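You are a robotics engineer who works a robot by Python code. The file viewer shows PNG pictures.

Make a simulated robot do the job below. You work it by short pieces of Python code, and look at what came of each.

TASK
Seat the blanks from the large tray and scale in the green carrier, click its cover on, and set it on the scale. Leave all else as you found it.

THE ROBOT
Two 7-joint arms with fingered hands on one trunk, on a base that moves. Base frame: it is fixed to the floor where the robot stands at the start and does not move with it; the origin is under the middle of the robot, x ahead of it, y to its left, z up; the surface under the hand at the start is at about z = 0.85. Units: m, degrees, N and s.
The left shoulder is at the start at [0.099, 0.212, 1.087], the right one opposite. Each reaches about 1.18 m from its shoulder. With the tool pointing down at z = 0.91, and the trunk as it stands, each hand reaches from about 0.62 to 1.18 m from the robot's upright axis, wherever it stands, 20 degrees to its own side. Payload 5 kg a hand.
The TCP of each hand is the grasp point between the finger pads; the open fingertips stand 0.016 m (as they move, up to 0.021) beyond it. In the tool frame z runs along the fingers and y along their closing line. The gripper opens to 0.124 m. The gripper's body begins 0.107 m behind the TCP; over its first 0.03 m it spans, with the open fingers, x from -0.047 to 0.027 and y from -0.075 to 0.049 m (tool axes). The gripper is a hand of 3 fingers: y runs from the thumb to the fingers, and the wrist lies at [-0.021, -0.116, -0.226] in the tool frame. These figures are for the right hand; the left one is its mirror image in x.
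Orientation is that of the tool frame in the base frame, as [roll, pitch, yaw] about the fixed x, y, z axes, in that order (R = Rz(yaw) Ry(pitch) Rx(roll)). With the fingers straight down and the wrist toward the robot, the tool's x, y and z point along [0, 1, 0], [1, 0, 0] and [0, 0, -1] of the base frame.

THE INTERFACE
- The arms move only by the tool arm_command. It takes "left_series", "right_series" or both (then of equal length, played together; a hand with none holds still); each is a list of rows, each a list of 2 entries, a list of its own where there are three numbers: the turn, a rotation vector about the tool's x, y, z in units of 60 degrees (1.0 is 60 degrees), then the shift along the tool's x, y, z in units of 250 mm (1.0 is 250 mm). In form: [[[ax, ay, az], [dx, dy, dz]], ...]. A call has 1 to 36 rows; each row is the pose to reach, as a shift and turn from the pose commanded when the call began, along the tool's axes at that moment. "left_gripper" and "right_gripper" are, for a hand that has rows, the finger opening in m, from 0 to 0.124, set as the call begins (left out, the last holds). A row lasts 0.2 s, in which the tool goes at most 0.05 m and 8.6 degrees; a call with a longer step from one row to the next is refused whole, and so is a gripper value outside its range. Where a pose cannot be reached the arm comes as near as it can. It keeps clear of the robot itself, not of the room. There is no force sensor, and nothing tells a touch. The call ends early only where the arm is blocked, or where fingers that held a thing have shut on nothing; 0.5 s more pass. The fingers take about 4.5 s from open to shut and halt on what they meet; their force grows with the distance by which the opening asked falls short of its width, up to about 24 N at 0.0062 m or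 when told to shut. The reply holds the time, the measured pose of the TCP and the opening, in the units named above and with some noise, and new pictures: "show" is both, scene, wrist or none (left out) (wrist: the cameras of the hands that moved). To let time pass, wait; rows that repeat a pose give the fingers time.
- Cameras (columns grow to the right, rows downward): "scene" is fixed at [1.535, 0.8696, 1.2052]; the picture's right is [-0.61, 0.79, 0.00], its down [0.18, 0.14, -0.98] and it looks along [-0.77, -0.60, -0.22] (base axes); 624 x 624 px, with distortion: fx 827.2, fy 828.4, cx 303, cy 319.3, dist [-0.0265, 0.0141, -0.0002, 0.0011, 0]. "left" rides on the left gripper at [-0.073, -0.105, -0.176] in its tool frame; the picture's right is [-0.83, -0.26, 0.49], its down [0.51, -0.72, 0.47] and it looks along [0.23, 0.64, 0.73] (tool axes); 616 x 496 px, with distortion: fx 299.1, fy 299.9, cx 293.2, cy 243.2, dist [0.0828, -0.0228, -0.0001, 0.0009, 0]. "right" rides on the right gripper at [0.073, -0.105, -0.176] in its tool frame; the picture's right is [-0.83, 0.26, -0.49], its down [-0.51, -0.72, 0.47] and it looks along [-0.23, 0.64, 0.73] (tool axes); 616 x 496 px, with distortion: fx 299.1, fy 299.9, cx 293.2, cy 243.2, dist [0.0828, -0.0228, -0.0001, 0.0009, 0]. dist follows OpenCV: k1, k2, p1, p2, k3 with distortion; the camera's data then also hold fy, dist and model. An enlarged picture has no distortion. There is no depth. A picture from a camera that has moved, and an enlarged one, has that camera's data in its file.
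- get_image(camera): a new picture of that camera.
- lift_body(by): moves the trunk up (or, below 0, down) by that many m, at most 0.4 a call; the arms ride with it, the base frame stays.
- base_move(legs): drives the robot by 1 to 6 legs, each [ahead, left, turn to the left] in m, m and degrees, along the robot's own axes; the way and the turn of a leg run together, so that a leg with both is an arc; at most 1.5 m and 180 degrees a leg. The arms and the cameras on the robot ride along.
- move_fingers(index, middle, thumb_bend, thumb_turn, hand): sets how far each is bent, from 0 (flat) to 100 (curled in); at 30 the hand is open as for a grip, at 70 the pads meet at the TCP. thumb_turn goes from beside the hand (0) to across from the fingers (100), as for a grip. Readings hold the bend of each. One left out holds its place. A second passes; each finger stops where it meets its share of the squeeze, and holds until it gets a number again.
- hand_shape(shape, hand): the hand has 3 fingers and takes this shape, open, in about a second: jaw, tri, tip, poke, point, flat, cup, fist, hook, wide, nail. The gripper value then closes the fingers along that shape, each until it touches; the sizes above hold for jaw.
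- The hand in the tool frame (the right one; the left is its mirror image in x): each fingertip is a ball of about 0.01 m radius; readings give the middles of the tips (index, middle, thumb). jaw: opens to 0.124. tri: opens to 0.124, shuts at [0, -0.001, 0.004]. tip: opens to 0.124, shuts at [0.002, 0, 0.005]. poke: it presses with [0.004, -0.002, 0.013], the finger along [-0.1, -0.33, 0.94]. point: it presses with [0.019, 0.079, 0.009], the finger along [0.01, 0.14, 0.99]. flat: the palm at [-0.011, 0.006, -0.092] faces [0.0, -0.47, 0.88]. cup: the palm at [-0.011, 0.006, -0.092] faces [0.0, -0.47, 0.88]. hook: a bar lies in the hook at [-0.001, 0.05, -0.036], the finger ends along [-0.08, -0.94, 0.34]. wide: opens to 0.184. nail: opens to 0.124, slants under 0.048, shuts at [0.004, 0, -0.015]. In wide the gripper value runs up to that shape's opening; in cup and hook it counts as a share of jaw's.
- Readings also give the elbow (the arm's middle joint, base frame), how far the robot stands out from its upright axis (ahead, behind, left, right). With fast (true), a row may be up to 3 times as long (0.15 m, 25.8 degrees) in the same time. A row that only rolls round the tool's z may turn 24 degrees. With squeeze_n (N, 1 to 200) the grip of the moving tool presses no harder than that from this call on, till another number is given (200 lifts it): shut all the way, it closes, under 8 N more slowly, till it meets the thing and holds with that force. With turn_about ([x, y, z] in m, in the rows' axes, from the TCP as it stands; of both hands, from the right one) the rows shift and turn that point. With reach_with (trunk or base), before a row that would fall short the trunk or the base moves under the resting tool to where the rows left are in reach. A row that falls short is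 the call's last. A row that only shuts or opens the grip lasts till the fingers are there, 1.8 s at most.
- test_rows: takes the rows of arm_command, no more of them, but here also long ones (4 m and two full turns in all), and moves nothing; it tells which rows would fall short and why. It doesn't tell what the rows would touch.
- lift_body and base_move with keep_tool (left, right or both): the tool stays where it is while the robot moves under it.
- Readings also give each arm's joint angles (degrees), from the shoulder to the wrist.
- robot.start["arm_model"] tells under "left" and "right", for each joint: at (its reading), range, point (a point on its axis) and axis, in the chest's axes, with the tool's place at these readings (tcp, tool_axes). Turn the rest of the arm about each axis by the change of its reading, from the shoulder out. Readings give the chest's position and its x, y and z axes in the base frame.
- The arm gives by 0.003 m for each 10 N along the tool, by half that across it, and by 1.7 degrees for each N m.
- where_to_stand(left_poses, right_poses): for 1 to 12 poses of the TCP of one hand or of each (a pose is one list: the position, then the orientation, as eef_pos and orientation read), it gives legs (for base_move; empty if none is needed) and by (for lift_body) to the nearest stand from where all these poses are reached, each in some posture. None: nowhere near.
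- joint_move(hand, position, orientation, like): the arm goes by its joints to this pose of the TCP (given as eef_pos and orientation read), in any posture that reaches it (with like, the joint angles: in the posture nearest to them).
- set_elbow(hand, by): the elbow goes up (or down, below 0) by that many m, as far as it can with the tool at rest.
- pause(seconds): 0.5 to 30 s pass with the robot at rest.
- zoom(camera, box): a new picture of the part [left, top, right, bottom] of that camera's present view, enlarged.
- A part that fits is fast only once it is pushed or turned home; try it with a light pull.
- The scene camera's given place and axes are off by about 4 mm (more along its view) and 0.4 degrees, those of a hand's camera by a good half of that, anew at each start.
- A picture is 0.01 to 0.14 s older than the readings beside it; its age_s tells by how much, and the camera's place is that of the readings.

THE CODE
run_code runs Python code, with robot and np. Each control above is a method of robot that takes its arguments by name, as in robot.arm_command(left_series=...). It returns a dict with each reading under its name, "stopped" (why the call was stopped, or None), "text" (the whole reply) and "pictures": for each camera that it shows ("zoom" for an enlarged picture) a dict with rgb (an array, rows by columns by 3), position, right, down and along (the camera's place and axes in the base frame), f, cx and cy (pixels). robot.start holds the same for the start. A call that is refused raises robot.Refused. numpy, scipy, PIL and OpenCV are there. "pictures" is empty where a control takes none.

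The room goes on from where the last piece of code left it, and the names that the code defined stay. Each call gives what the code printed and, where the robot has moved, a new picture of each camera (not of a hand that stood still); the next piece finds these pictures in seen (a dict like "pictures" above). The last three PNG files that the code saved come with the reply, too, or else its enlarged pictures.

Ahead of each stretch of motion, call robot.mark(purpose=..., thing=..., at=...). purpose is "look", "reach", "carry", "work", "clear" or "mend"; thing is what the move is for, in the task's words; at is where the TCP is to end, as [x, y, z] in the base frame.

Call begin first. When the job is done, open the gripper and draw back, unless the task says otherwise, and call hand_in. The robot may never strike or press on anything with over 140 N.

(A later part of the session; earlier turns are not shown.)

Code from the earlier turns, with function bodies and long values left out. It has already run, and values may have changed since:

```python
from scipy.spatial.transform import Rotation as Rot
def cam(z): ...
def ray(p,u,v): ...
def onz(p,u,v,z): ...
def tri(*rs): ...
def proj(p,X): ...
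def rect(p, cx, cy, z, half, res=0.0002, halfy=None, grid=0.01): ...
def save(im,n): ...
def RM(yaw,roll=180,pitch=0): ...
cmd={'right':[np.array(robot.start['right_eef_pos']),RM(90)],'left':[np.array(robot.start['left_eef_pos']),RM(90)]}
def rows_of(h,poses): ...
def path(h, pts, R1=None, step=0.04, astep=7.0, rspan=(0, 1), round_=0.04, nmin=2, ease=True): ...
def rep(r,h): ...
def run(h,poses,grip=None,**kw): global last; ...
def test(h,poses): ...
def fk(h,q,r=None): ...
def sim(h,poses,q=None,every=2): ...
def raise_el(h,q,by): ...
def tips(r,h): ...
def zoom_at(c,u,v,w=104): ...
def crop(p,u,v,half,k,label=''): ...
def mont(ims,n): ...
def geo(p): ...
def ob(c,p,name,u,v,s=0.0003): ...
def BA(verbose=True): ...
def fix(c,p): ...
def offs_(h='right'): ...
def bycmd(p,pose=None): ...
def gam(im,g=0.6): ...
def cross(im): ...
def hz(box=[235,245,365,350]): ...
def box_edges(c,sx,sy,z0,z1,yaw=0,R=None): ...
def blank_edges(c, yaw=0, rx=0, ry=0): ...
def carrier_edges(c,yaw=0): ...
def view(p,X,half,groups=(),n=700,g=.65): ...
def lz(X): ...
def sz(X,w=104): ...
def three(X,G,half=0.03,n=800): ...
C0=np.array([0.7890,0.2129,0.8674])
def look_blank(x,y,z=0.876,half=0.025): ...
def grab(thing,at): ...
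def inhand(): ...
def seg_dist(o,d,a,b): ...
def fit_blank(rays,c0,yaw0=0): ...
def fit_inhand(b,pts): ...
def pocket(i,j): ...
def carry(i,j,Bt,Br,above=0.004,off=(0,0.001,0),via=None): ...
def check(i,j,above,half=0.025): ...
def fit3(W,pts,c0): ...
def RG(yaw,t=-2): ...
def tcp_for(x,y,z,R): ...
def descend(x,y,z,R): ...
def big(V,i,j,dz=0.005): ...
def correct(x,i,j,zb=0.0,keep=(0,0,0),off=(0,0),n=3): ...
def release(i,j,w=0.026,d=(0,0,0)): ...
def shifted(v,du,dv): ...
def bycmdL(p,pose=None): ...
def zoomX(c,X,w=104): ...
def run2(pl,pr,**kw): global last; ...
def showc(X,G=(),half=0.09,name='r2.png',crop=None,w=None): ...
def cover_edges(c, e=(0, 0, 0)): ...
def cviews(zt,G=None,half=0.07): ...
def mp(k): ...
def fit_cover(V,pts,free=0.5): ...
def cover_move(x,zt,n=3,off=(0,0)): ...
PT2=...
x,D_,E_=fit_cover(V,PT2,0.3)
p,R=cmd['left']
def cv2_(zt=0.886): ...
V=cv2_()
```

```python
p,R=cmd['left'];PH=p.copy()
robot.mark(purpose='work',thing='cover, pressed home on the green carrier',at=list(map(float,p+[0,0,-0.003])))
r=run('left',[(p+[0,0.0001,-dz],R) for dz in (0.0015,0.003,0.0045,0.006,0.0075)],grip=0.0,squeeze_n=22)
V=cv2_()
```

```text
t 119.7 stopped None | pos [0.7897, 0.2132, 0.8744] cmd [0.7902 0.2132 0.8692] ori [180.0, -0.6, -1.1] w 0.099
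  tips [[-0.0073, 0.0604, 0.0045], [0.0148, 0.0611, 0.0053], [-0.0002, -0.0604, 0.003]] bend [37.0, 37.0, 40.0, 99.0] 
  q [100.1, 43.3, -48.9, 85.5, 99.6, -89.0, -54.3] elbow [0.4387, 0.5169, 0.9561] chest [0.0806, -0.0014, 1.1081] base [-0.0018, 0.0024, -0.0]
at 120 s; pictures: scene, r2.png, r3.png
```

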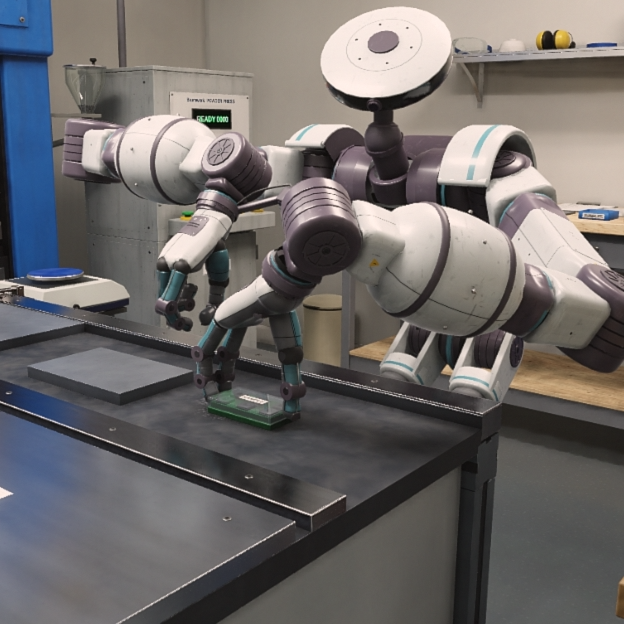

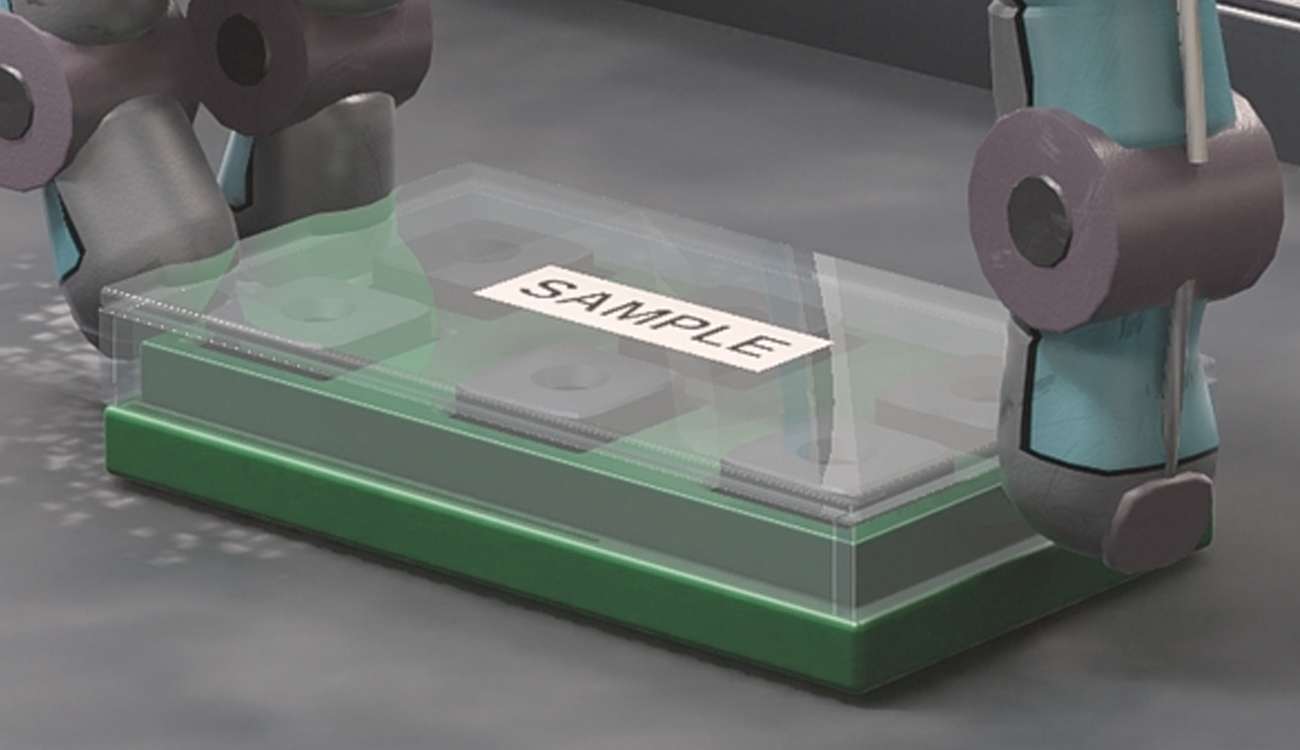

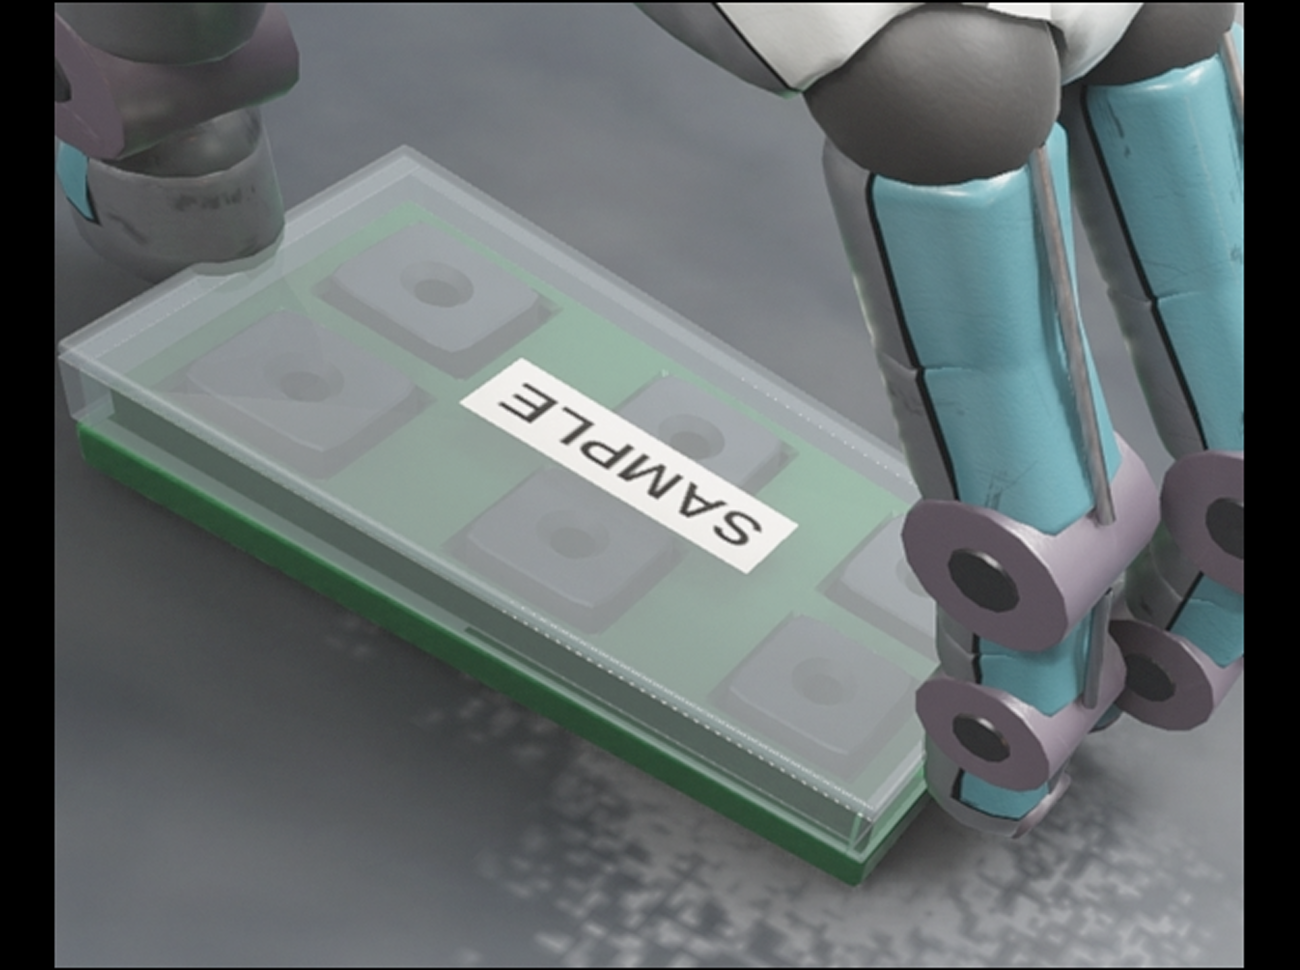

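```python
p,R=cmd['left']
r=run('left',[(p+[0,0,dz],R) for dz in (-0.0018,-0.0032,-0.0025,0.002,0.006,0.0095)])
V=cv2_()
```

```text
t 121.4 stopped None | pos [0.7909, 0.2143, 0.8762] cmd [0.7902 0.2132 0.8787] ori [-179.8, -0.6, -1.1] w 0.0988
  tips [[-0.008, 0.0595, 0.0052], [0.0155, 0.0604, 0.0051], [-0.0002, -0.0604, 0.003]] bend [37.0, 37.0, 40.0, 99.0] 
  q [100.4, 43.1, -48.8, 85.5, 99.4, -89.4, -54.0] elbow [0.4386, 0.5173, 0.9596] chest [0.0805, -0.0002, 1.1074] base [-0.0018, 0.0024, -0.0]
at 121 s; pictures: scene, r2.png, r3.png
```

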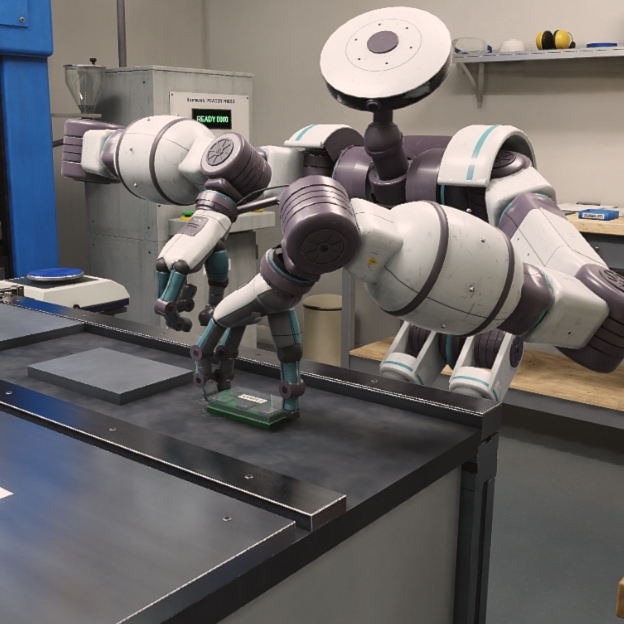

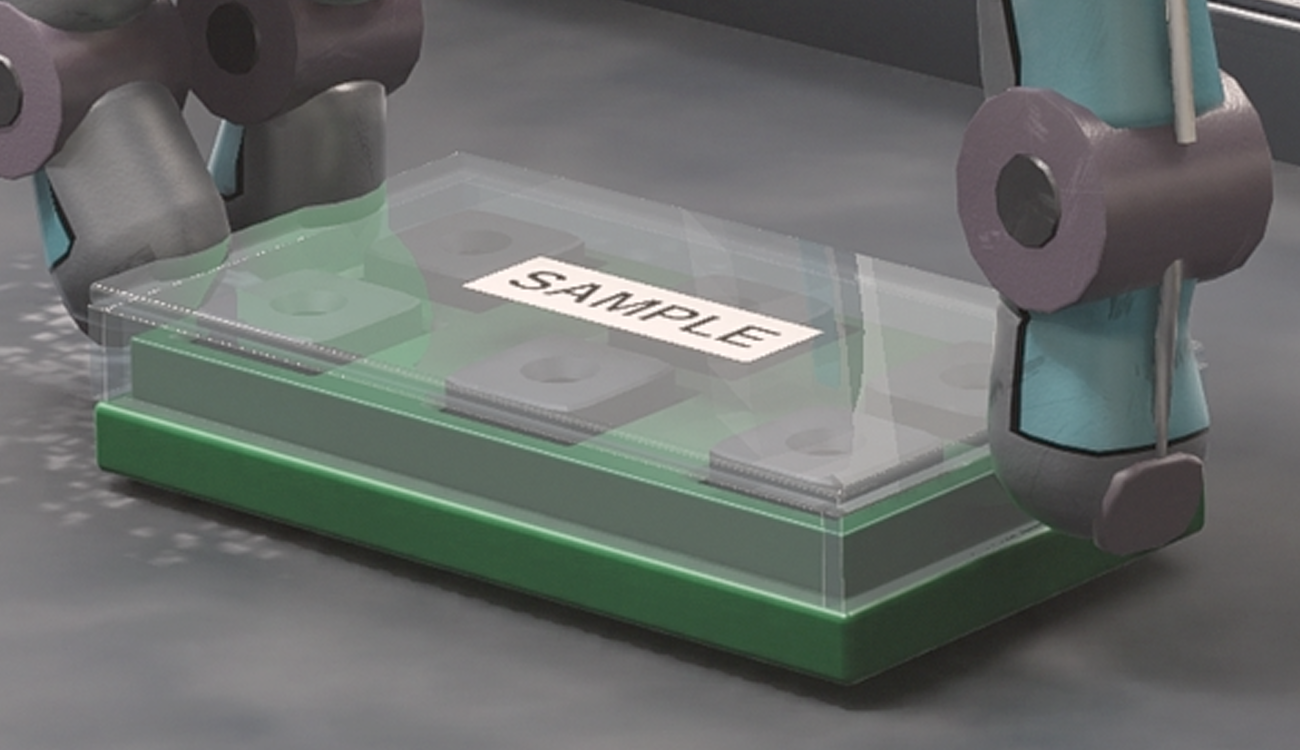

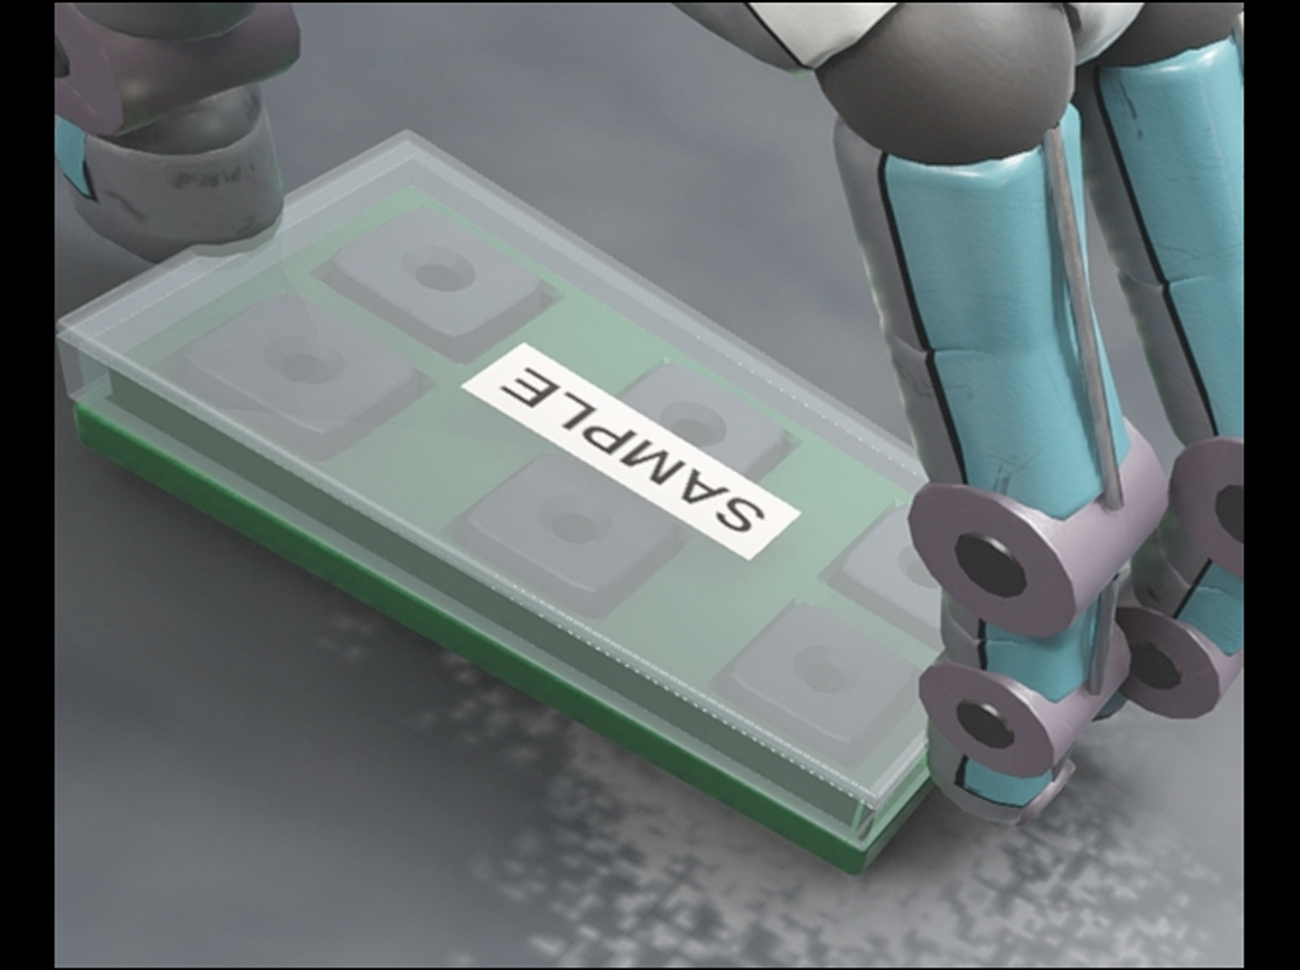

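```python
p,R=cmd['left']
robot.mark(purpose='clear',thing='closed green carrier',at=[0.68,0.43,0.98])
r=run('left',[(p+[0,0,-0.002],R),(p+[0,0,-0.0035],R)])
r=run('left',[tuple(cmd['left'])],grip=0.124)
robot.mark(purpose='reach',thing='closed green carrier',at=[0.79,0.2155,0.87])
r=robot.hand_shape(shape='jaw',hand='right');last=r;rep(r,'right')
p=cmd['left'][0]
pl=path('left',[p+[0,0,0.05],(0.68,0.43,0.98)],RM(20),step=0.04,rspan=(0.15,1),round_=0.025)
tgt=np.array([0.790,0.2155,0.880])
pr=path('right',[tgt+[0,0,0.042],tgt],RM(90),step=0.02,round_=0.02)
print(len(pl),len(pr));sim('left',pl,every=20)
n=len(pr);t_=robot.test_rows(left_series=rows_of('left',pl+[pl[-1]]*(n-len(pl))),right_series=rows_of('right',pr));print(t_['text'])
for k in range(n): print(pl[min(k,len(pl)-1)][0],pr[k][0])
q=showc(C0+[0,0,0.003],half=0.075)
```

```text
t 122.2 stopped None | pos [0.7905, 0.2128, 0.8756] cmd [0.7902 0.2132 0.8752] ori [-179.8, -0.6, -1.0] w 0.0987
  tips [[-0.008, 0.0595, 0.0052], [0.0155, 0.0604, 0.0051], [-0.0002, -0.0604, 0.003]] bend [37.0, 37.0, 41.0, 99.0] 
  q [100.2, 43.2, -48.7, 85.6, 99.4, -89.2, -54.0] elbow [0.4409, 0.5209, 0.9602] chest [0.0804, 0.0, 1.1074] base [-0.0018, 0.0024, -0.0]
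t 123.7 stopped None | pos [0.7902, 0.2125, 0.876] cmd [0.7902 0.2132 0.8752] ori [-179.7, -0.6, -1.1] w 0.1202
  tips [[-0.0075, 0.066, 0.0052], [0.0161, 0.072, 0.0048], [0.0003, -0.0734, 0.0025]] bend [32.0, 30.0, 20.0, 98.0] 
  q [100.2, 43.2, -48.8, 85.6, 99.4, -89.3, -53.9] elbow [0.4417, 0.5206, 0.9586] chest [0.0803, -0.0002, 1.1074] base [-0.0018, 0.0024, -0.0]
t 124.6 stopped None | pos [0.7214, 0.0386, 0.9201] cmd [0.72 0.04 0.92] ori [179.8, 0.2, 89.8] w 0.1118
  tips [[0.0075, 0.068, 0.0055], [-0.0159, 0.0632, 0.0056], [0.0015, -0.0701, 0.0022]] bend [31.0, 36.0, 35.0, 98.0] 
  q [134.4, 29.8, -93.6, 114.4, -120.0, 84.8, -93.2] elbow [0.5277, -0.4204, 1.1601] chest [0.0803, -0.0002, 1.1074] base [-0.0018, 0.0024, -0.0]
10 14
[0.7902 0.2132 0.883 ] elbow [0.4396 0.5194 0.9625] q [101.  43. -49.  86. 100. -90. -54.]
[0.68 0.43 0.98] elbow [0.2685 0.6545 1.0296] q [ 96.  70. -38.  97. 110. -88. -44.]
every row is in reach
left fingertips at the last pose, as now bent (base frame): [[0.697, 0.361, 0.976], [0.72, 0.368, 0.975], [0.656, 0.499, 0.978]]
right fingertips at the last pose, as now bent (base frame): [[0.862, 0.222, 0.876], [0.862, 0.198, 0.875], [0.719, 0.215, 0.878]]
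[0.7902 0.2132 0.883 ] [0.7214 0.0436 0.92  ]
[0.79   0.2136 0.9063] [0.7258 0.0544 0.9202]
[0.779  0.2352 0.9307] [0.7326 0.0716 0.9204]
[0.7618 0.2691 0.9393] [0.7398 0.0896 0.9206]
[0.7446 0.303  0.9479] [0.747  0.1076 0.9208]
[0.7274 0.3368 0.9564] [0.7542 0.1257 0.921 ]
[0.7101 0.3707 0.965 ] [0.7614 0.1437 0.9212]
[0.6938 0.4029 0.9731] [0.7686 0.1617 0.9214]
[0.6834 0.4232 0.9783] [0.7757 0.1798 0.9216]
[0.68 0.43 0.98] [0.7829 0.1978 0.9218]
[0.68 0.43 0.98] [0.7891 0.2132 0.9136]
[0.68 0.43 0.98] [0.79   0.2155 0.8955]
[0.68 0.43 0.98] [0.79   0.2155 0.8839]
[0.68 0.43 0.98] [0.79   0.2155 0.88  ]
at 125 s; pictures: scene, right, left, r2.png
```

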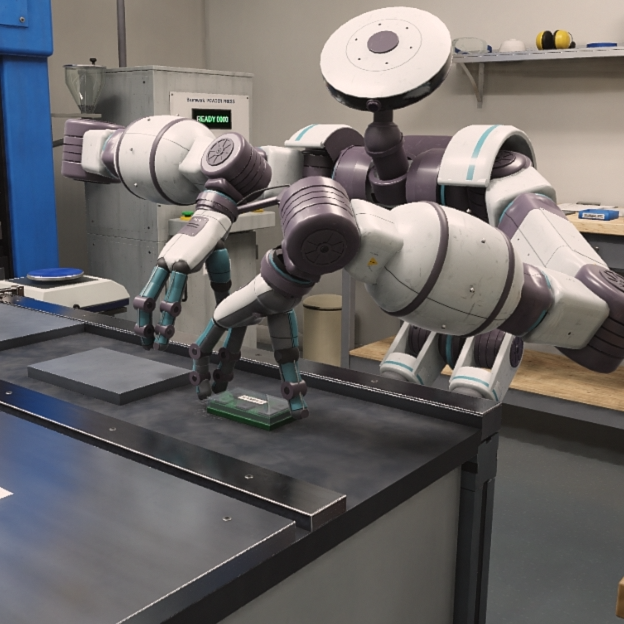

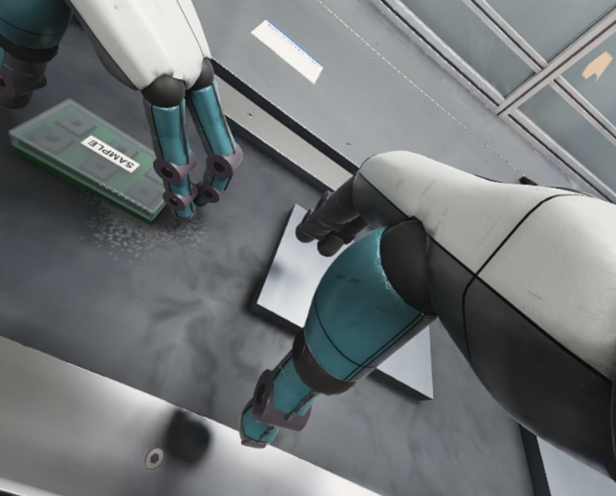

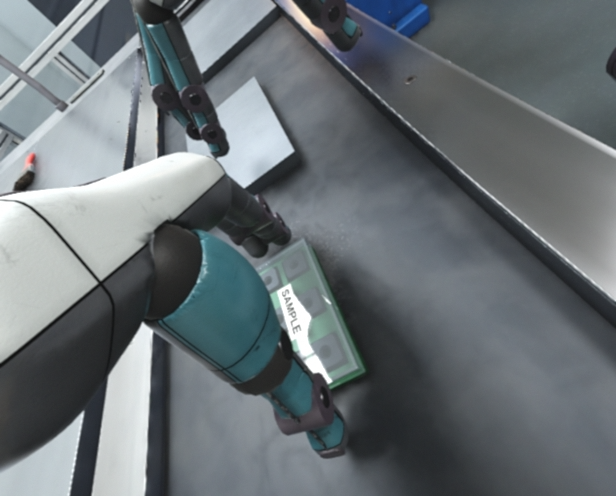

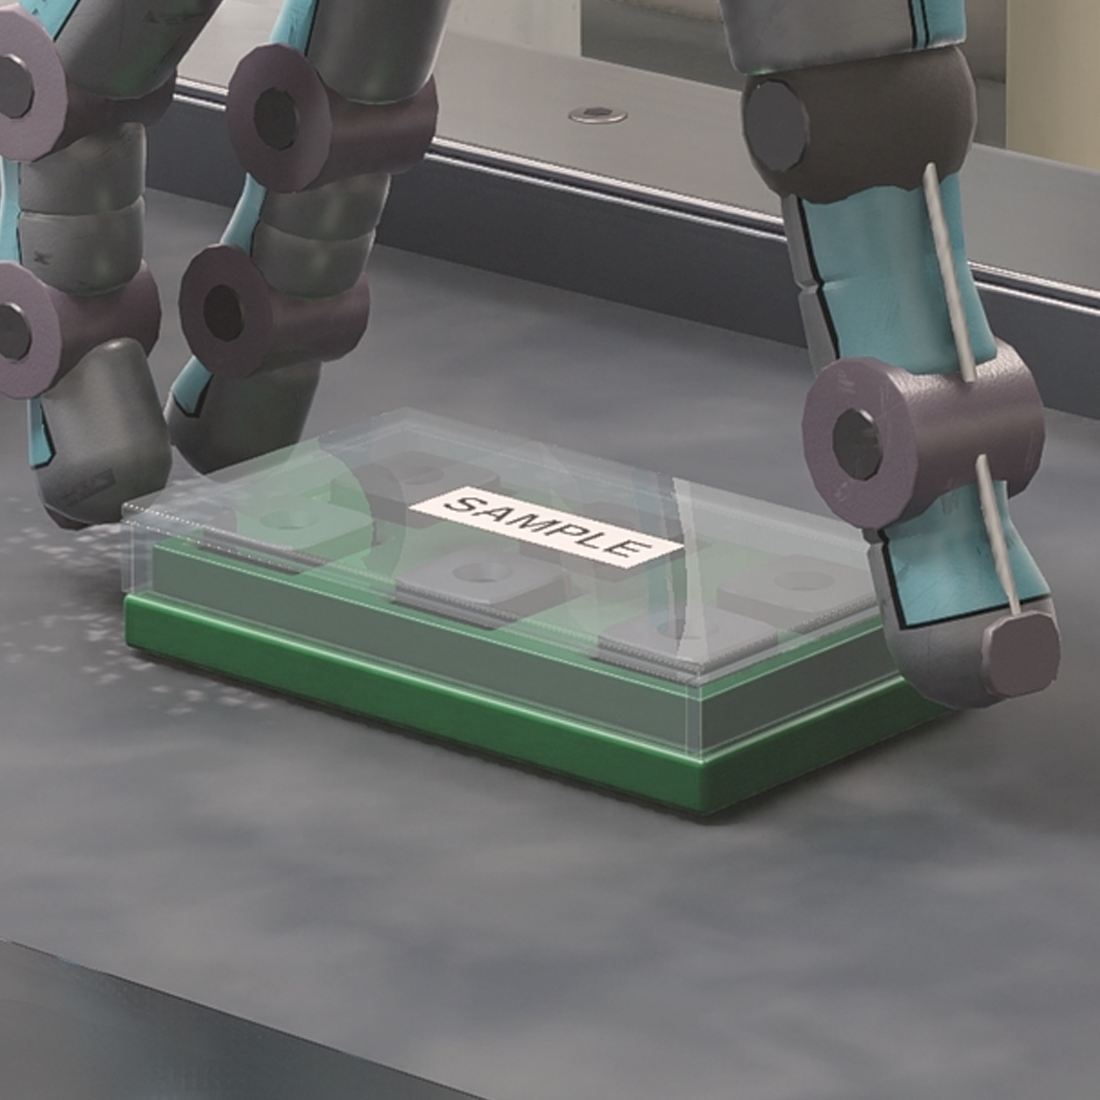

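```python
p=cmd['left'][0]
pl=path('left',[p+[0,0,0.05],(0.68,0.46,0.98)],RM(20),step=0.042,rspan=(0.15,1),round_=0.025)
pr=[tuple(cmd['right'])]+path('right',[tgt+[0,0,0.042],tgt],RM(90),step=0.02,round_=0.02)
r=run2(pl,pr,right_gripper=0.078)
q=showc(C0+[0,0,0.003],half=0.075)
rc=zoomX('right',C0,260);save(cross(gam(rect(rc,0.790,0.213,0.8733,0.06,0.00015,0.075,grid=0.01),.8)),'r1.png')
lc=zoomX('left',C0,150);save(view(lc,C0,0.075,(),900,.7)['im'],'r3.png')
```

```text
t 128.3 stopped None | pos [0.6806, 0.4597, 0.978] cmd [0.68 0.46 0.98] ori [179.8, 0.3, 20.1] w 0.1203
  tips [[-0.0084, 0.0692, 0.0036], [0.0161, 0.072, 0.0048], [0.0003, -0.0734, 0.0025]] bend [31.0, 30.0, 20.0, 97.0] 
  q [95.7, 71.6, -38.5, 94.1, 111.0, -88.9, -47.3] elbow [0.2611, 0.6587, 1.0357] chest [0.0802, -0.0002, 1.1078] base [-0.0018, 0.0024, -0.0]
t 128.3 stopped None | pos [0.7899, 0.215, 0.8796] cmd [0.79   0.2155 0.88  ] ori [179.8, 0.2, 89.8] w 0.0777
  tips [[0.0088, 0.0475, 0.0049], [-0.0159, 0.0492, 0.0052], [-0.0009, -0.05, 0.0036]] bend [45.0, 45.0, 45.0, 99.0] 
  q [130.9, 7.2, -95.4, 89.3, -121.9, 81.4, -93.9] elbow [0.5722, -0.2371, 1.1402] chest [0.0802, -0.0002, 1.1078] base [-0.0018, 0.0024, -0.0]
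at 128 s; pictures: scene, right, left, r2.png, r1.png, r3.png
```

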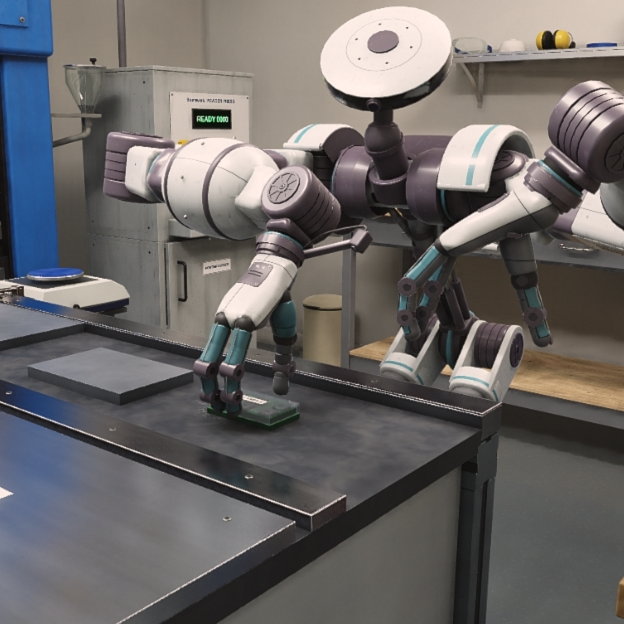

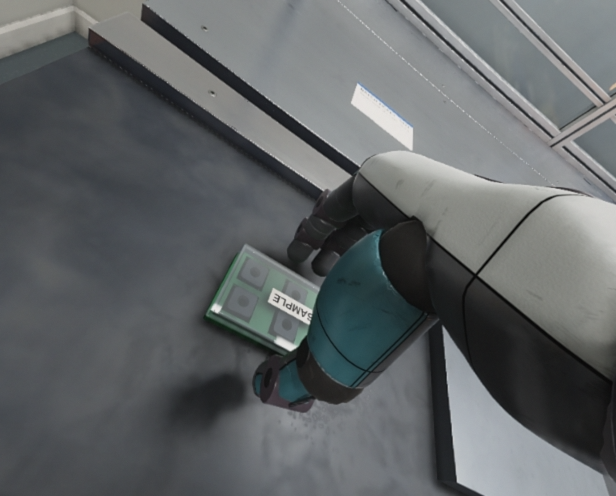

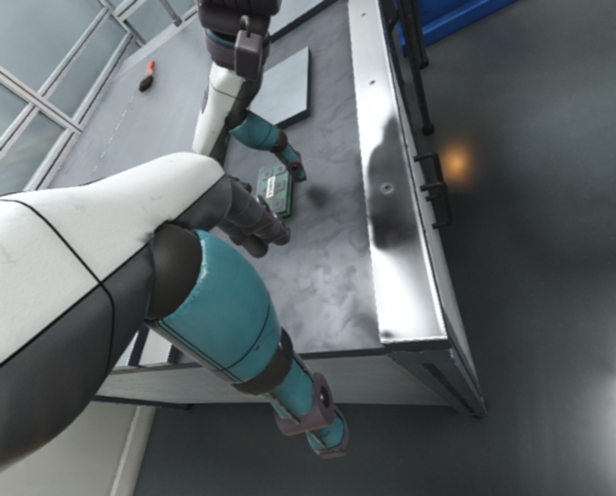

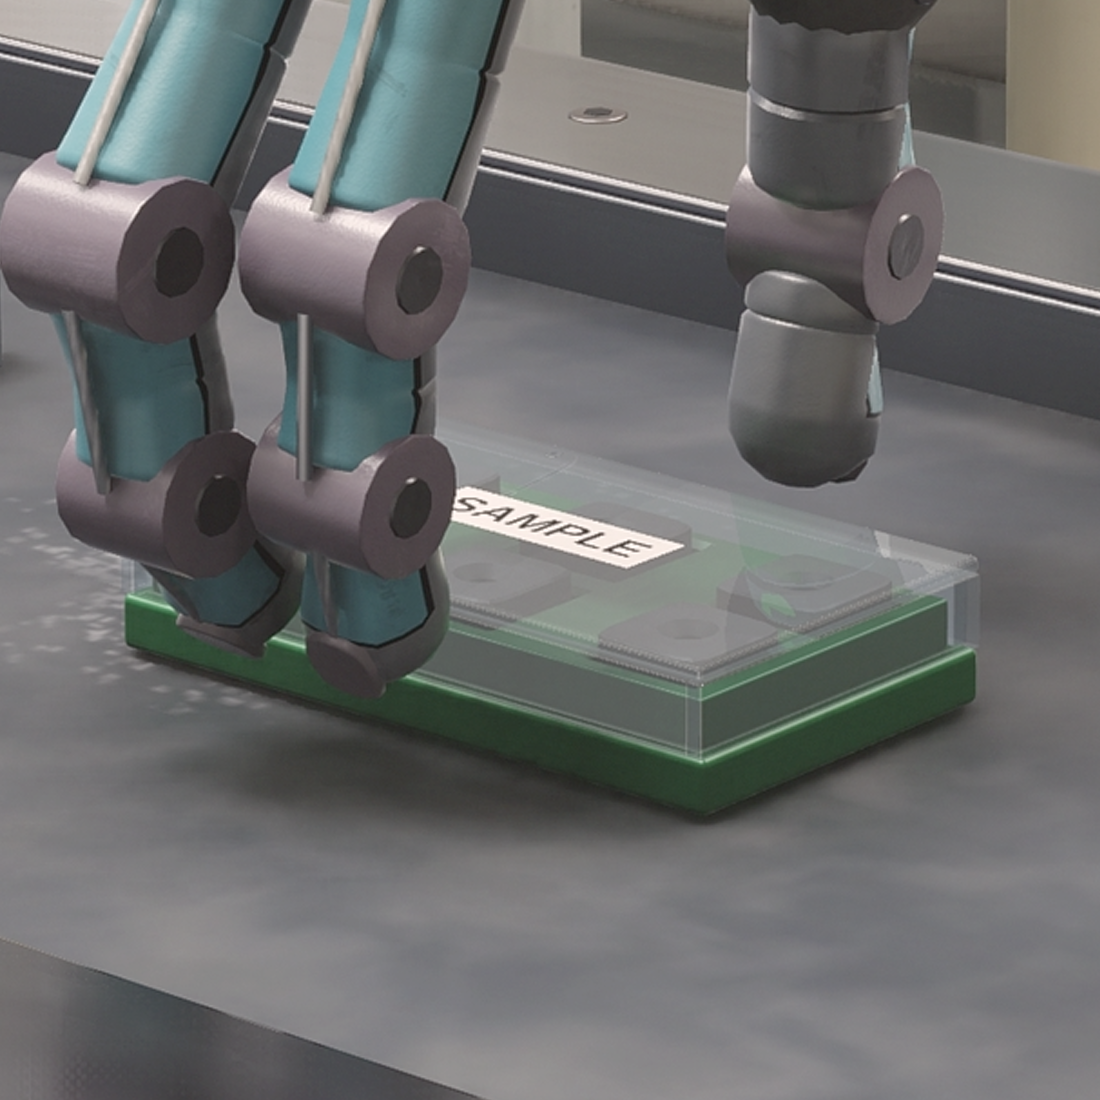

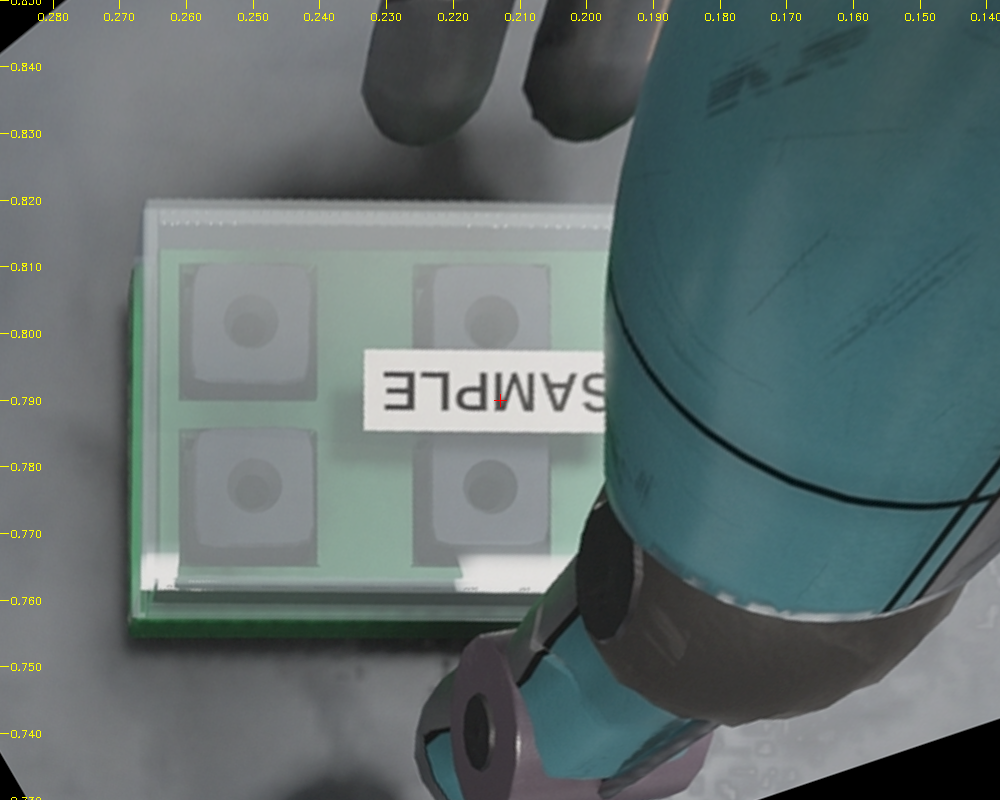

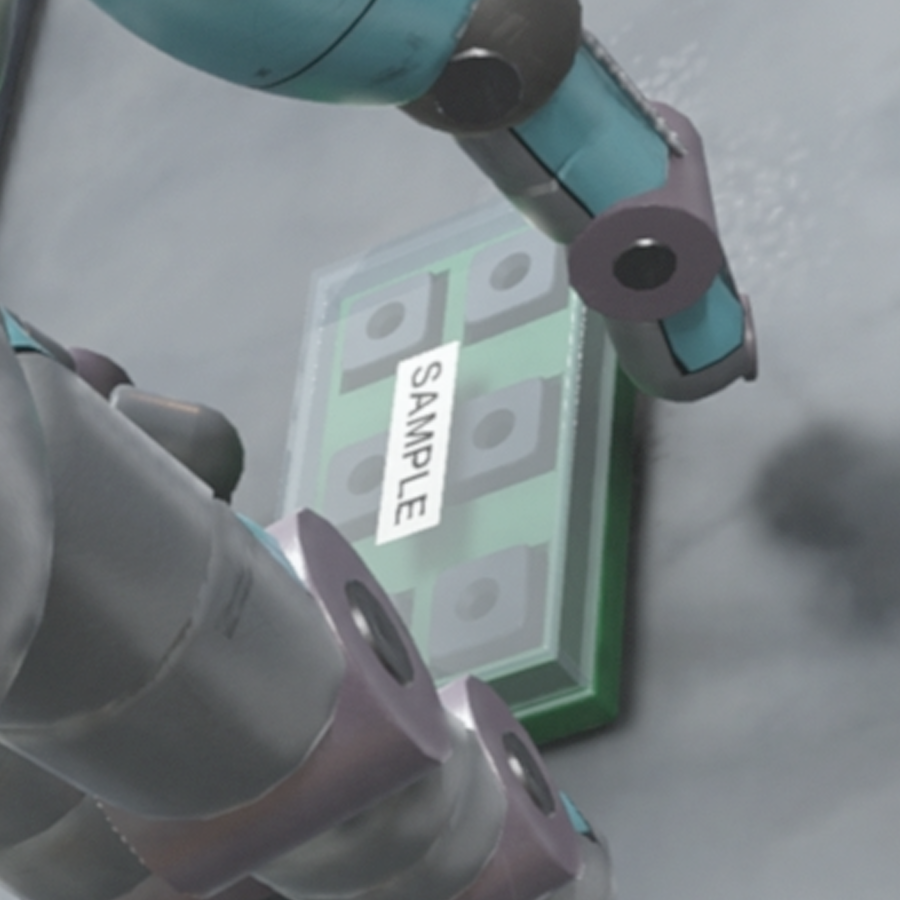

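```python
Tn=tips(last,'right')
for nm,Pn,uv in (('index',Tn[0]+[0.003,0,0],(370,697)),('middle',Tn[1],(245,657)),('thumb',Tn[2],(803,488))):
    o,d=ray(q,*uv);print(nm,o+d*((Pn-o)[:2]@d[:2])/(d[:2]@d[:2]))
g=np.array([0.7914,0.2153,0.8685])
r=run('right',path('right',[g],RM(89.7),step=0.006),grip=0.068)
r=run('right',[tuple(cmd['right'])],grip=0.0,squeeze_n=18)
q=showc(C0+[0,0,0.003],half=0.075)
rc=zoomX('right',C0,260);save(cross(gam(rect(rc,0.790,0.213,0.8733,0.06,0.00015,0.075,grid=0.01),.8)),'r1.png')
lc=zoomX('left',C0,150);save(view(lc,C0,0.075,(),900,.7)['im'],'r3.png')
```

```text
index [0.8388 0.2254 0.8662]
middle [0.8369 0.2012 0.8658]
thumb [0.7385 0.216  0.8667]
t 129.2 stopped None | pos [0.7917, 0.2138, 0.8681] cmd [0.7914 0.2153 0.8685] ori [179.8, 0.1, 89.8] w 0.0698
  tips [[0.0091, 0.0441, 0.0046], [-0.0149, 0.0451, 0.0056], [0.0003, -0.0452, 0.0042]] bend [48.0, 47.0, 48.0, 100.0] 
  q [130.3, 7.2, -95.9, 89.1, -122.6, 80.8, -93.7] elbow [0.5753, -0.2375, 1.1333] chest [0.0802, -0.0002, 1.1078] base [-0.0018, 0.0024, -0.0]
t 130.5 stopped None | pos [0.792, 0.2136, 0.8679] cmd [0.7914 0.2153 0.8685] ori [179.8, 0.1, 89.8] w 0.0525
  tips [[0.0091, 0.0361, 0.0053], [-0.0156, 0.0359, 0.0047], [-0.0003, -0.0364, 0.0043]] bend [53.0, 53.0, 53.0, 100.0] 
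  q [130.2, 7.2, -95.9, 89.1, -122.6, 80.8, -93.7] elbow [0.5753, -0.2375, 1.1333] chest [0.0804, -0.0002, 1.1078] base [-0.0018, 0.0024, -0.0]
at 131 s; pictures: scene, right, r2.png, r1.png, r3.png
```

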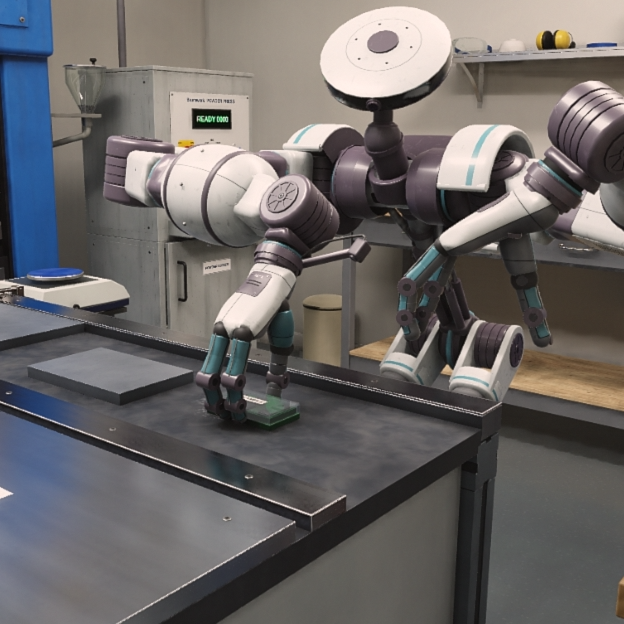

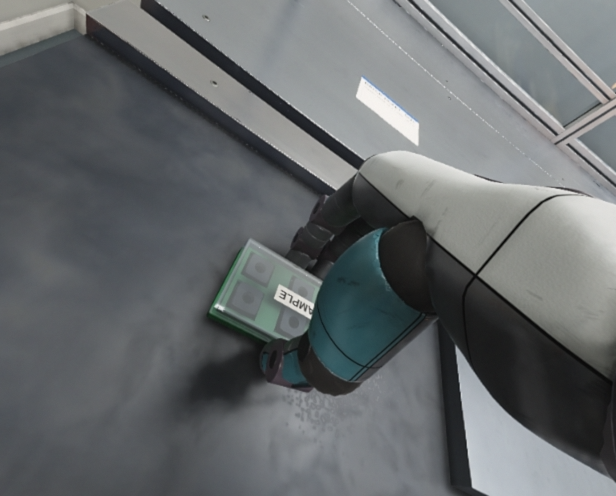

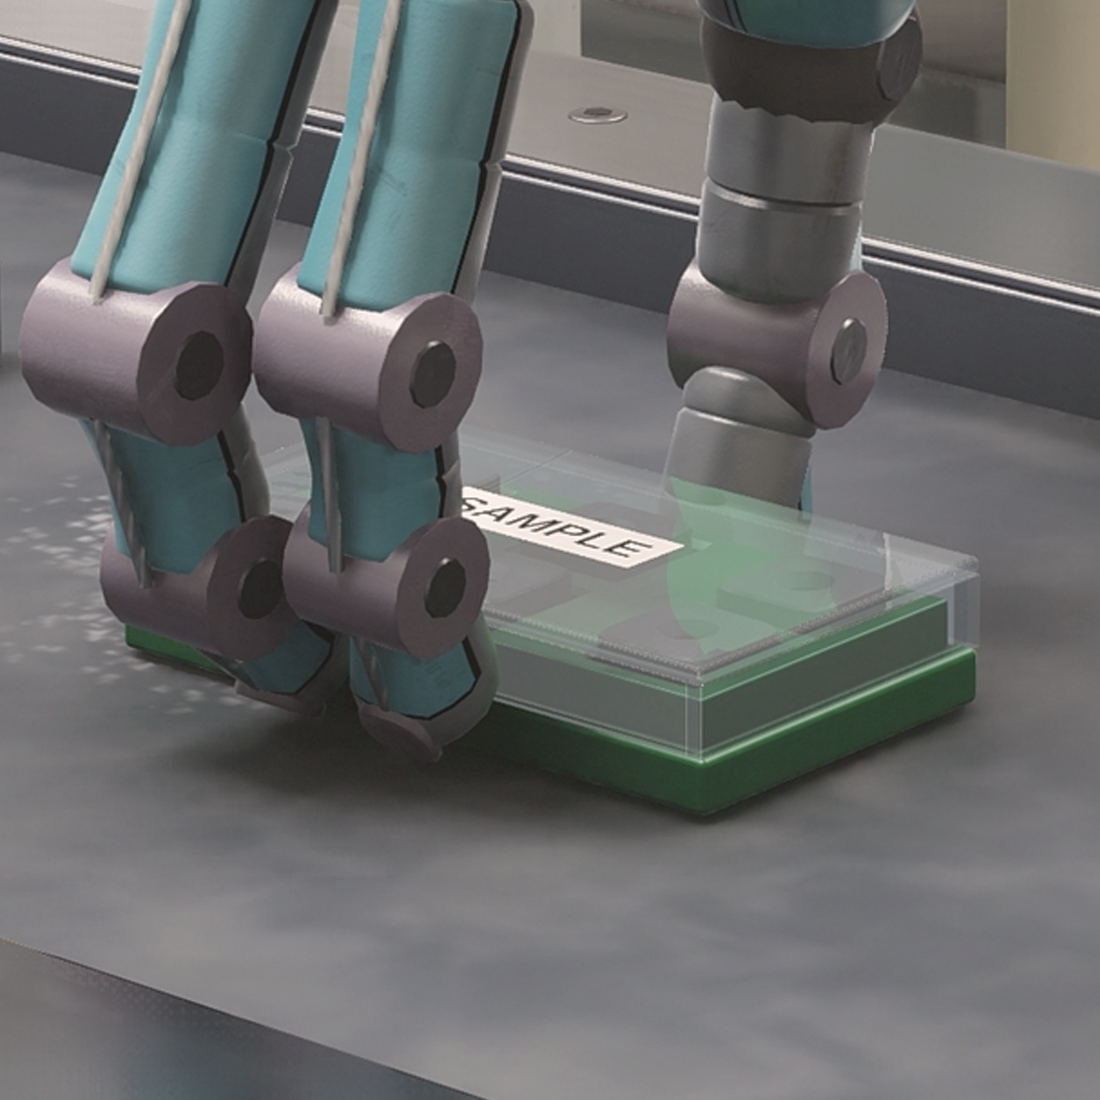

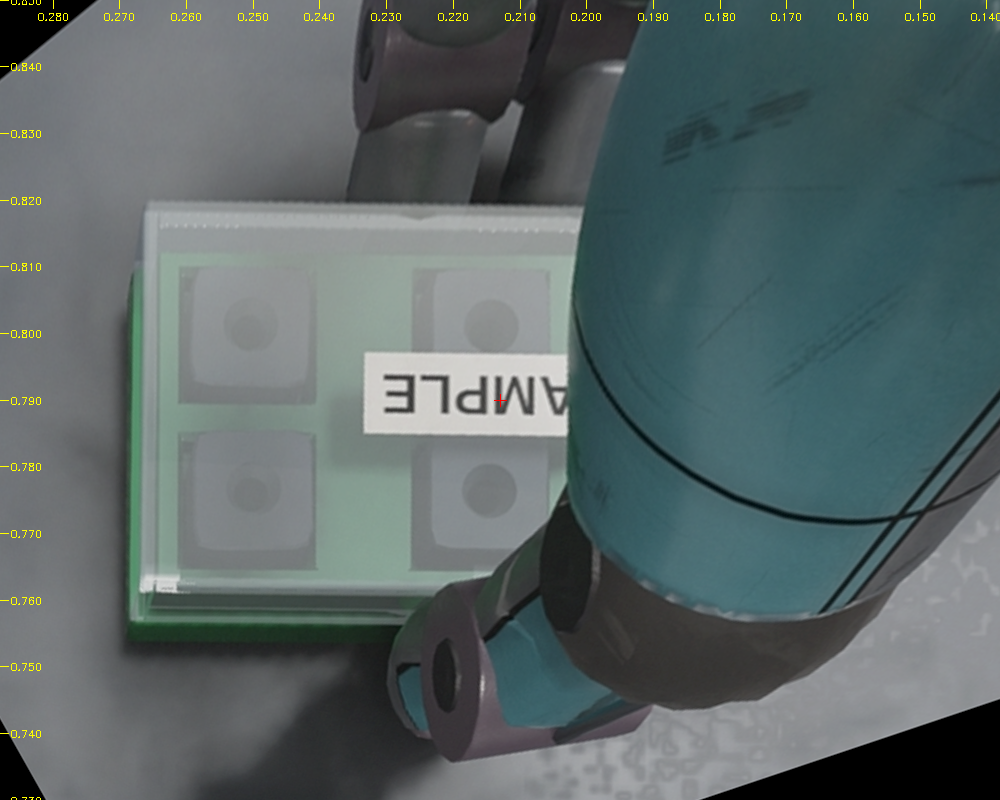

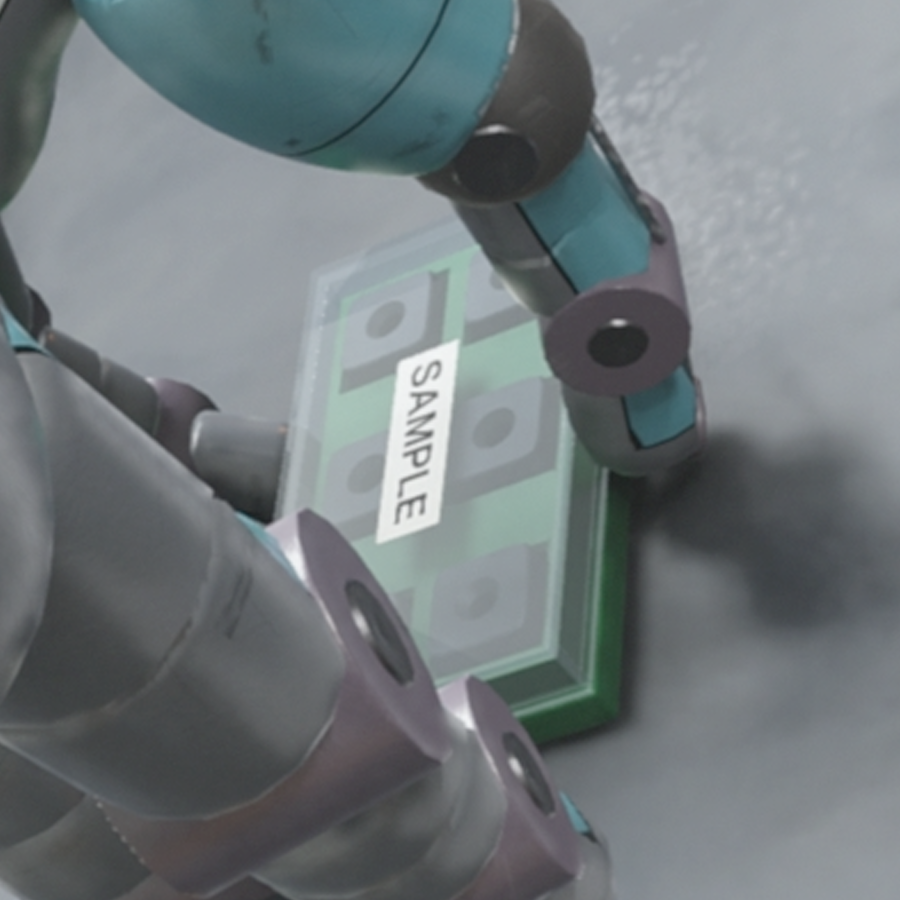

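```python
p,R=cmd['right'];CT=R.inv().apply(np.array([0.7911,0.2132,p[2]])-p);print(CT)
PAN=np.array([0.396,-0.744]);Rs=RM(5)
fin=np.array([*PAN,0.8943])-Rs.apply(CT)
robot.mark(purpose='carry',thing='closed green carrier to the scale',at=list(map(float,fin)))
r=run('right',[(p+[0,0,dz],R) for dz in (0.004,0.013,0.023,0.03)])
q=showc(C0+[0,0,0.025],half=0.075)
```

```text
[-0.0021 -0.0003 -0.    ]
t 131.7 stopped None | pos [0.793, 0.2139, 0.8991] cmd [0.7914 0.2153 0.8985] ori [179.8, 0.1, 89.8] w 0.0513
  tips [[0.0083, 0.0362, 0.0043], [-0.0156, 0.0359, 0.0047], [-0.0003, -0.0364, 0.0043]] bend [53.0, 53.0, 53.0, 100.0] 
  q [132.0, 7.3, -94.5, 88.9, -120.7, 82.0, -94.9] elbow [0.5743, -0.2354, 1.1477] chest [0.0804, -0.0001, 1.1078] base [-0.0018, 0.0024, -0.0]
at 132 s; pictures: scene, right, r2.png
```

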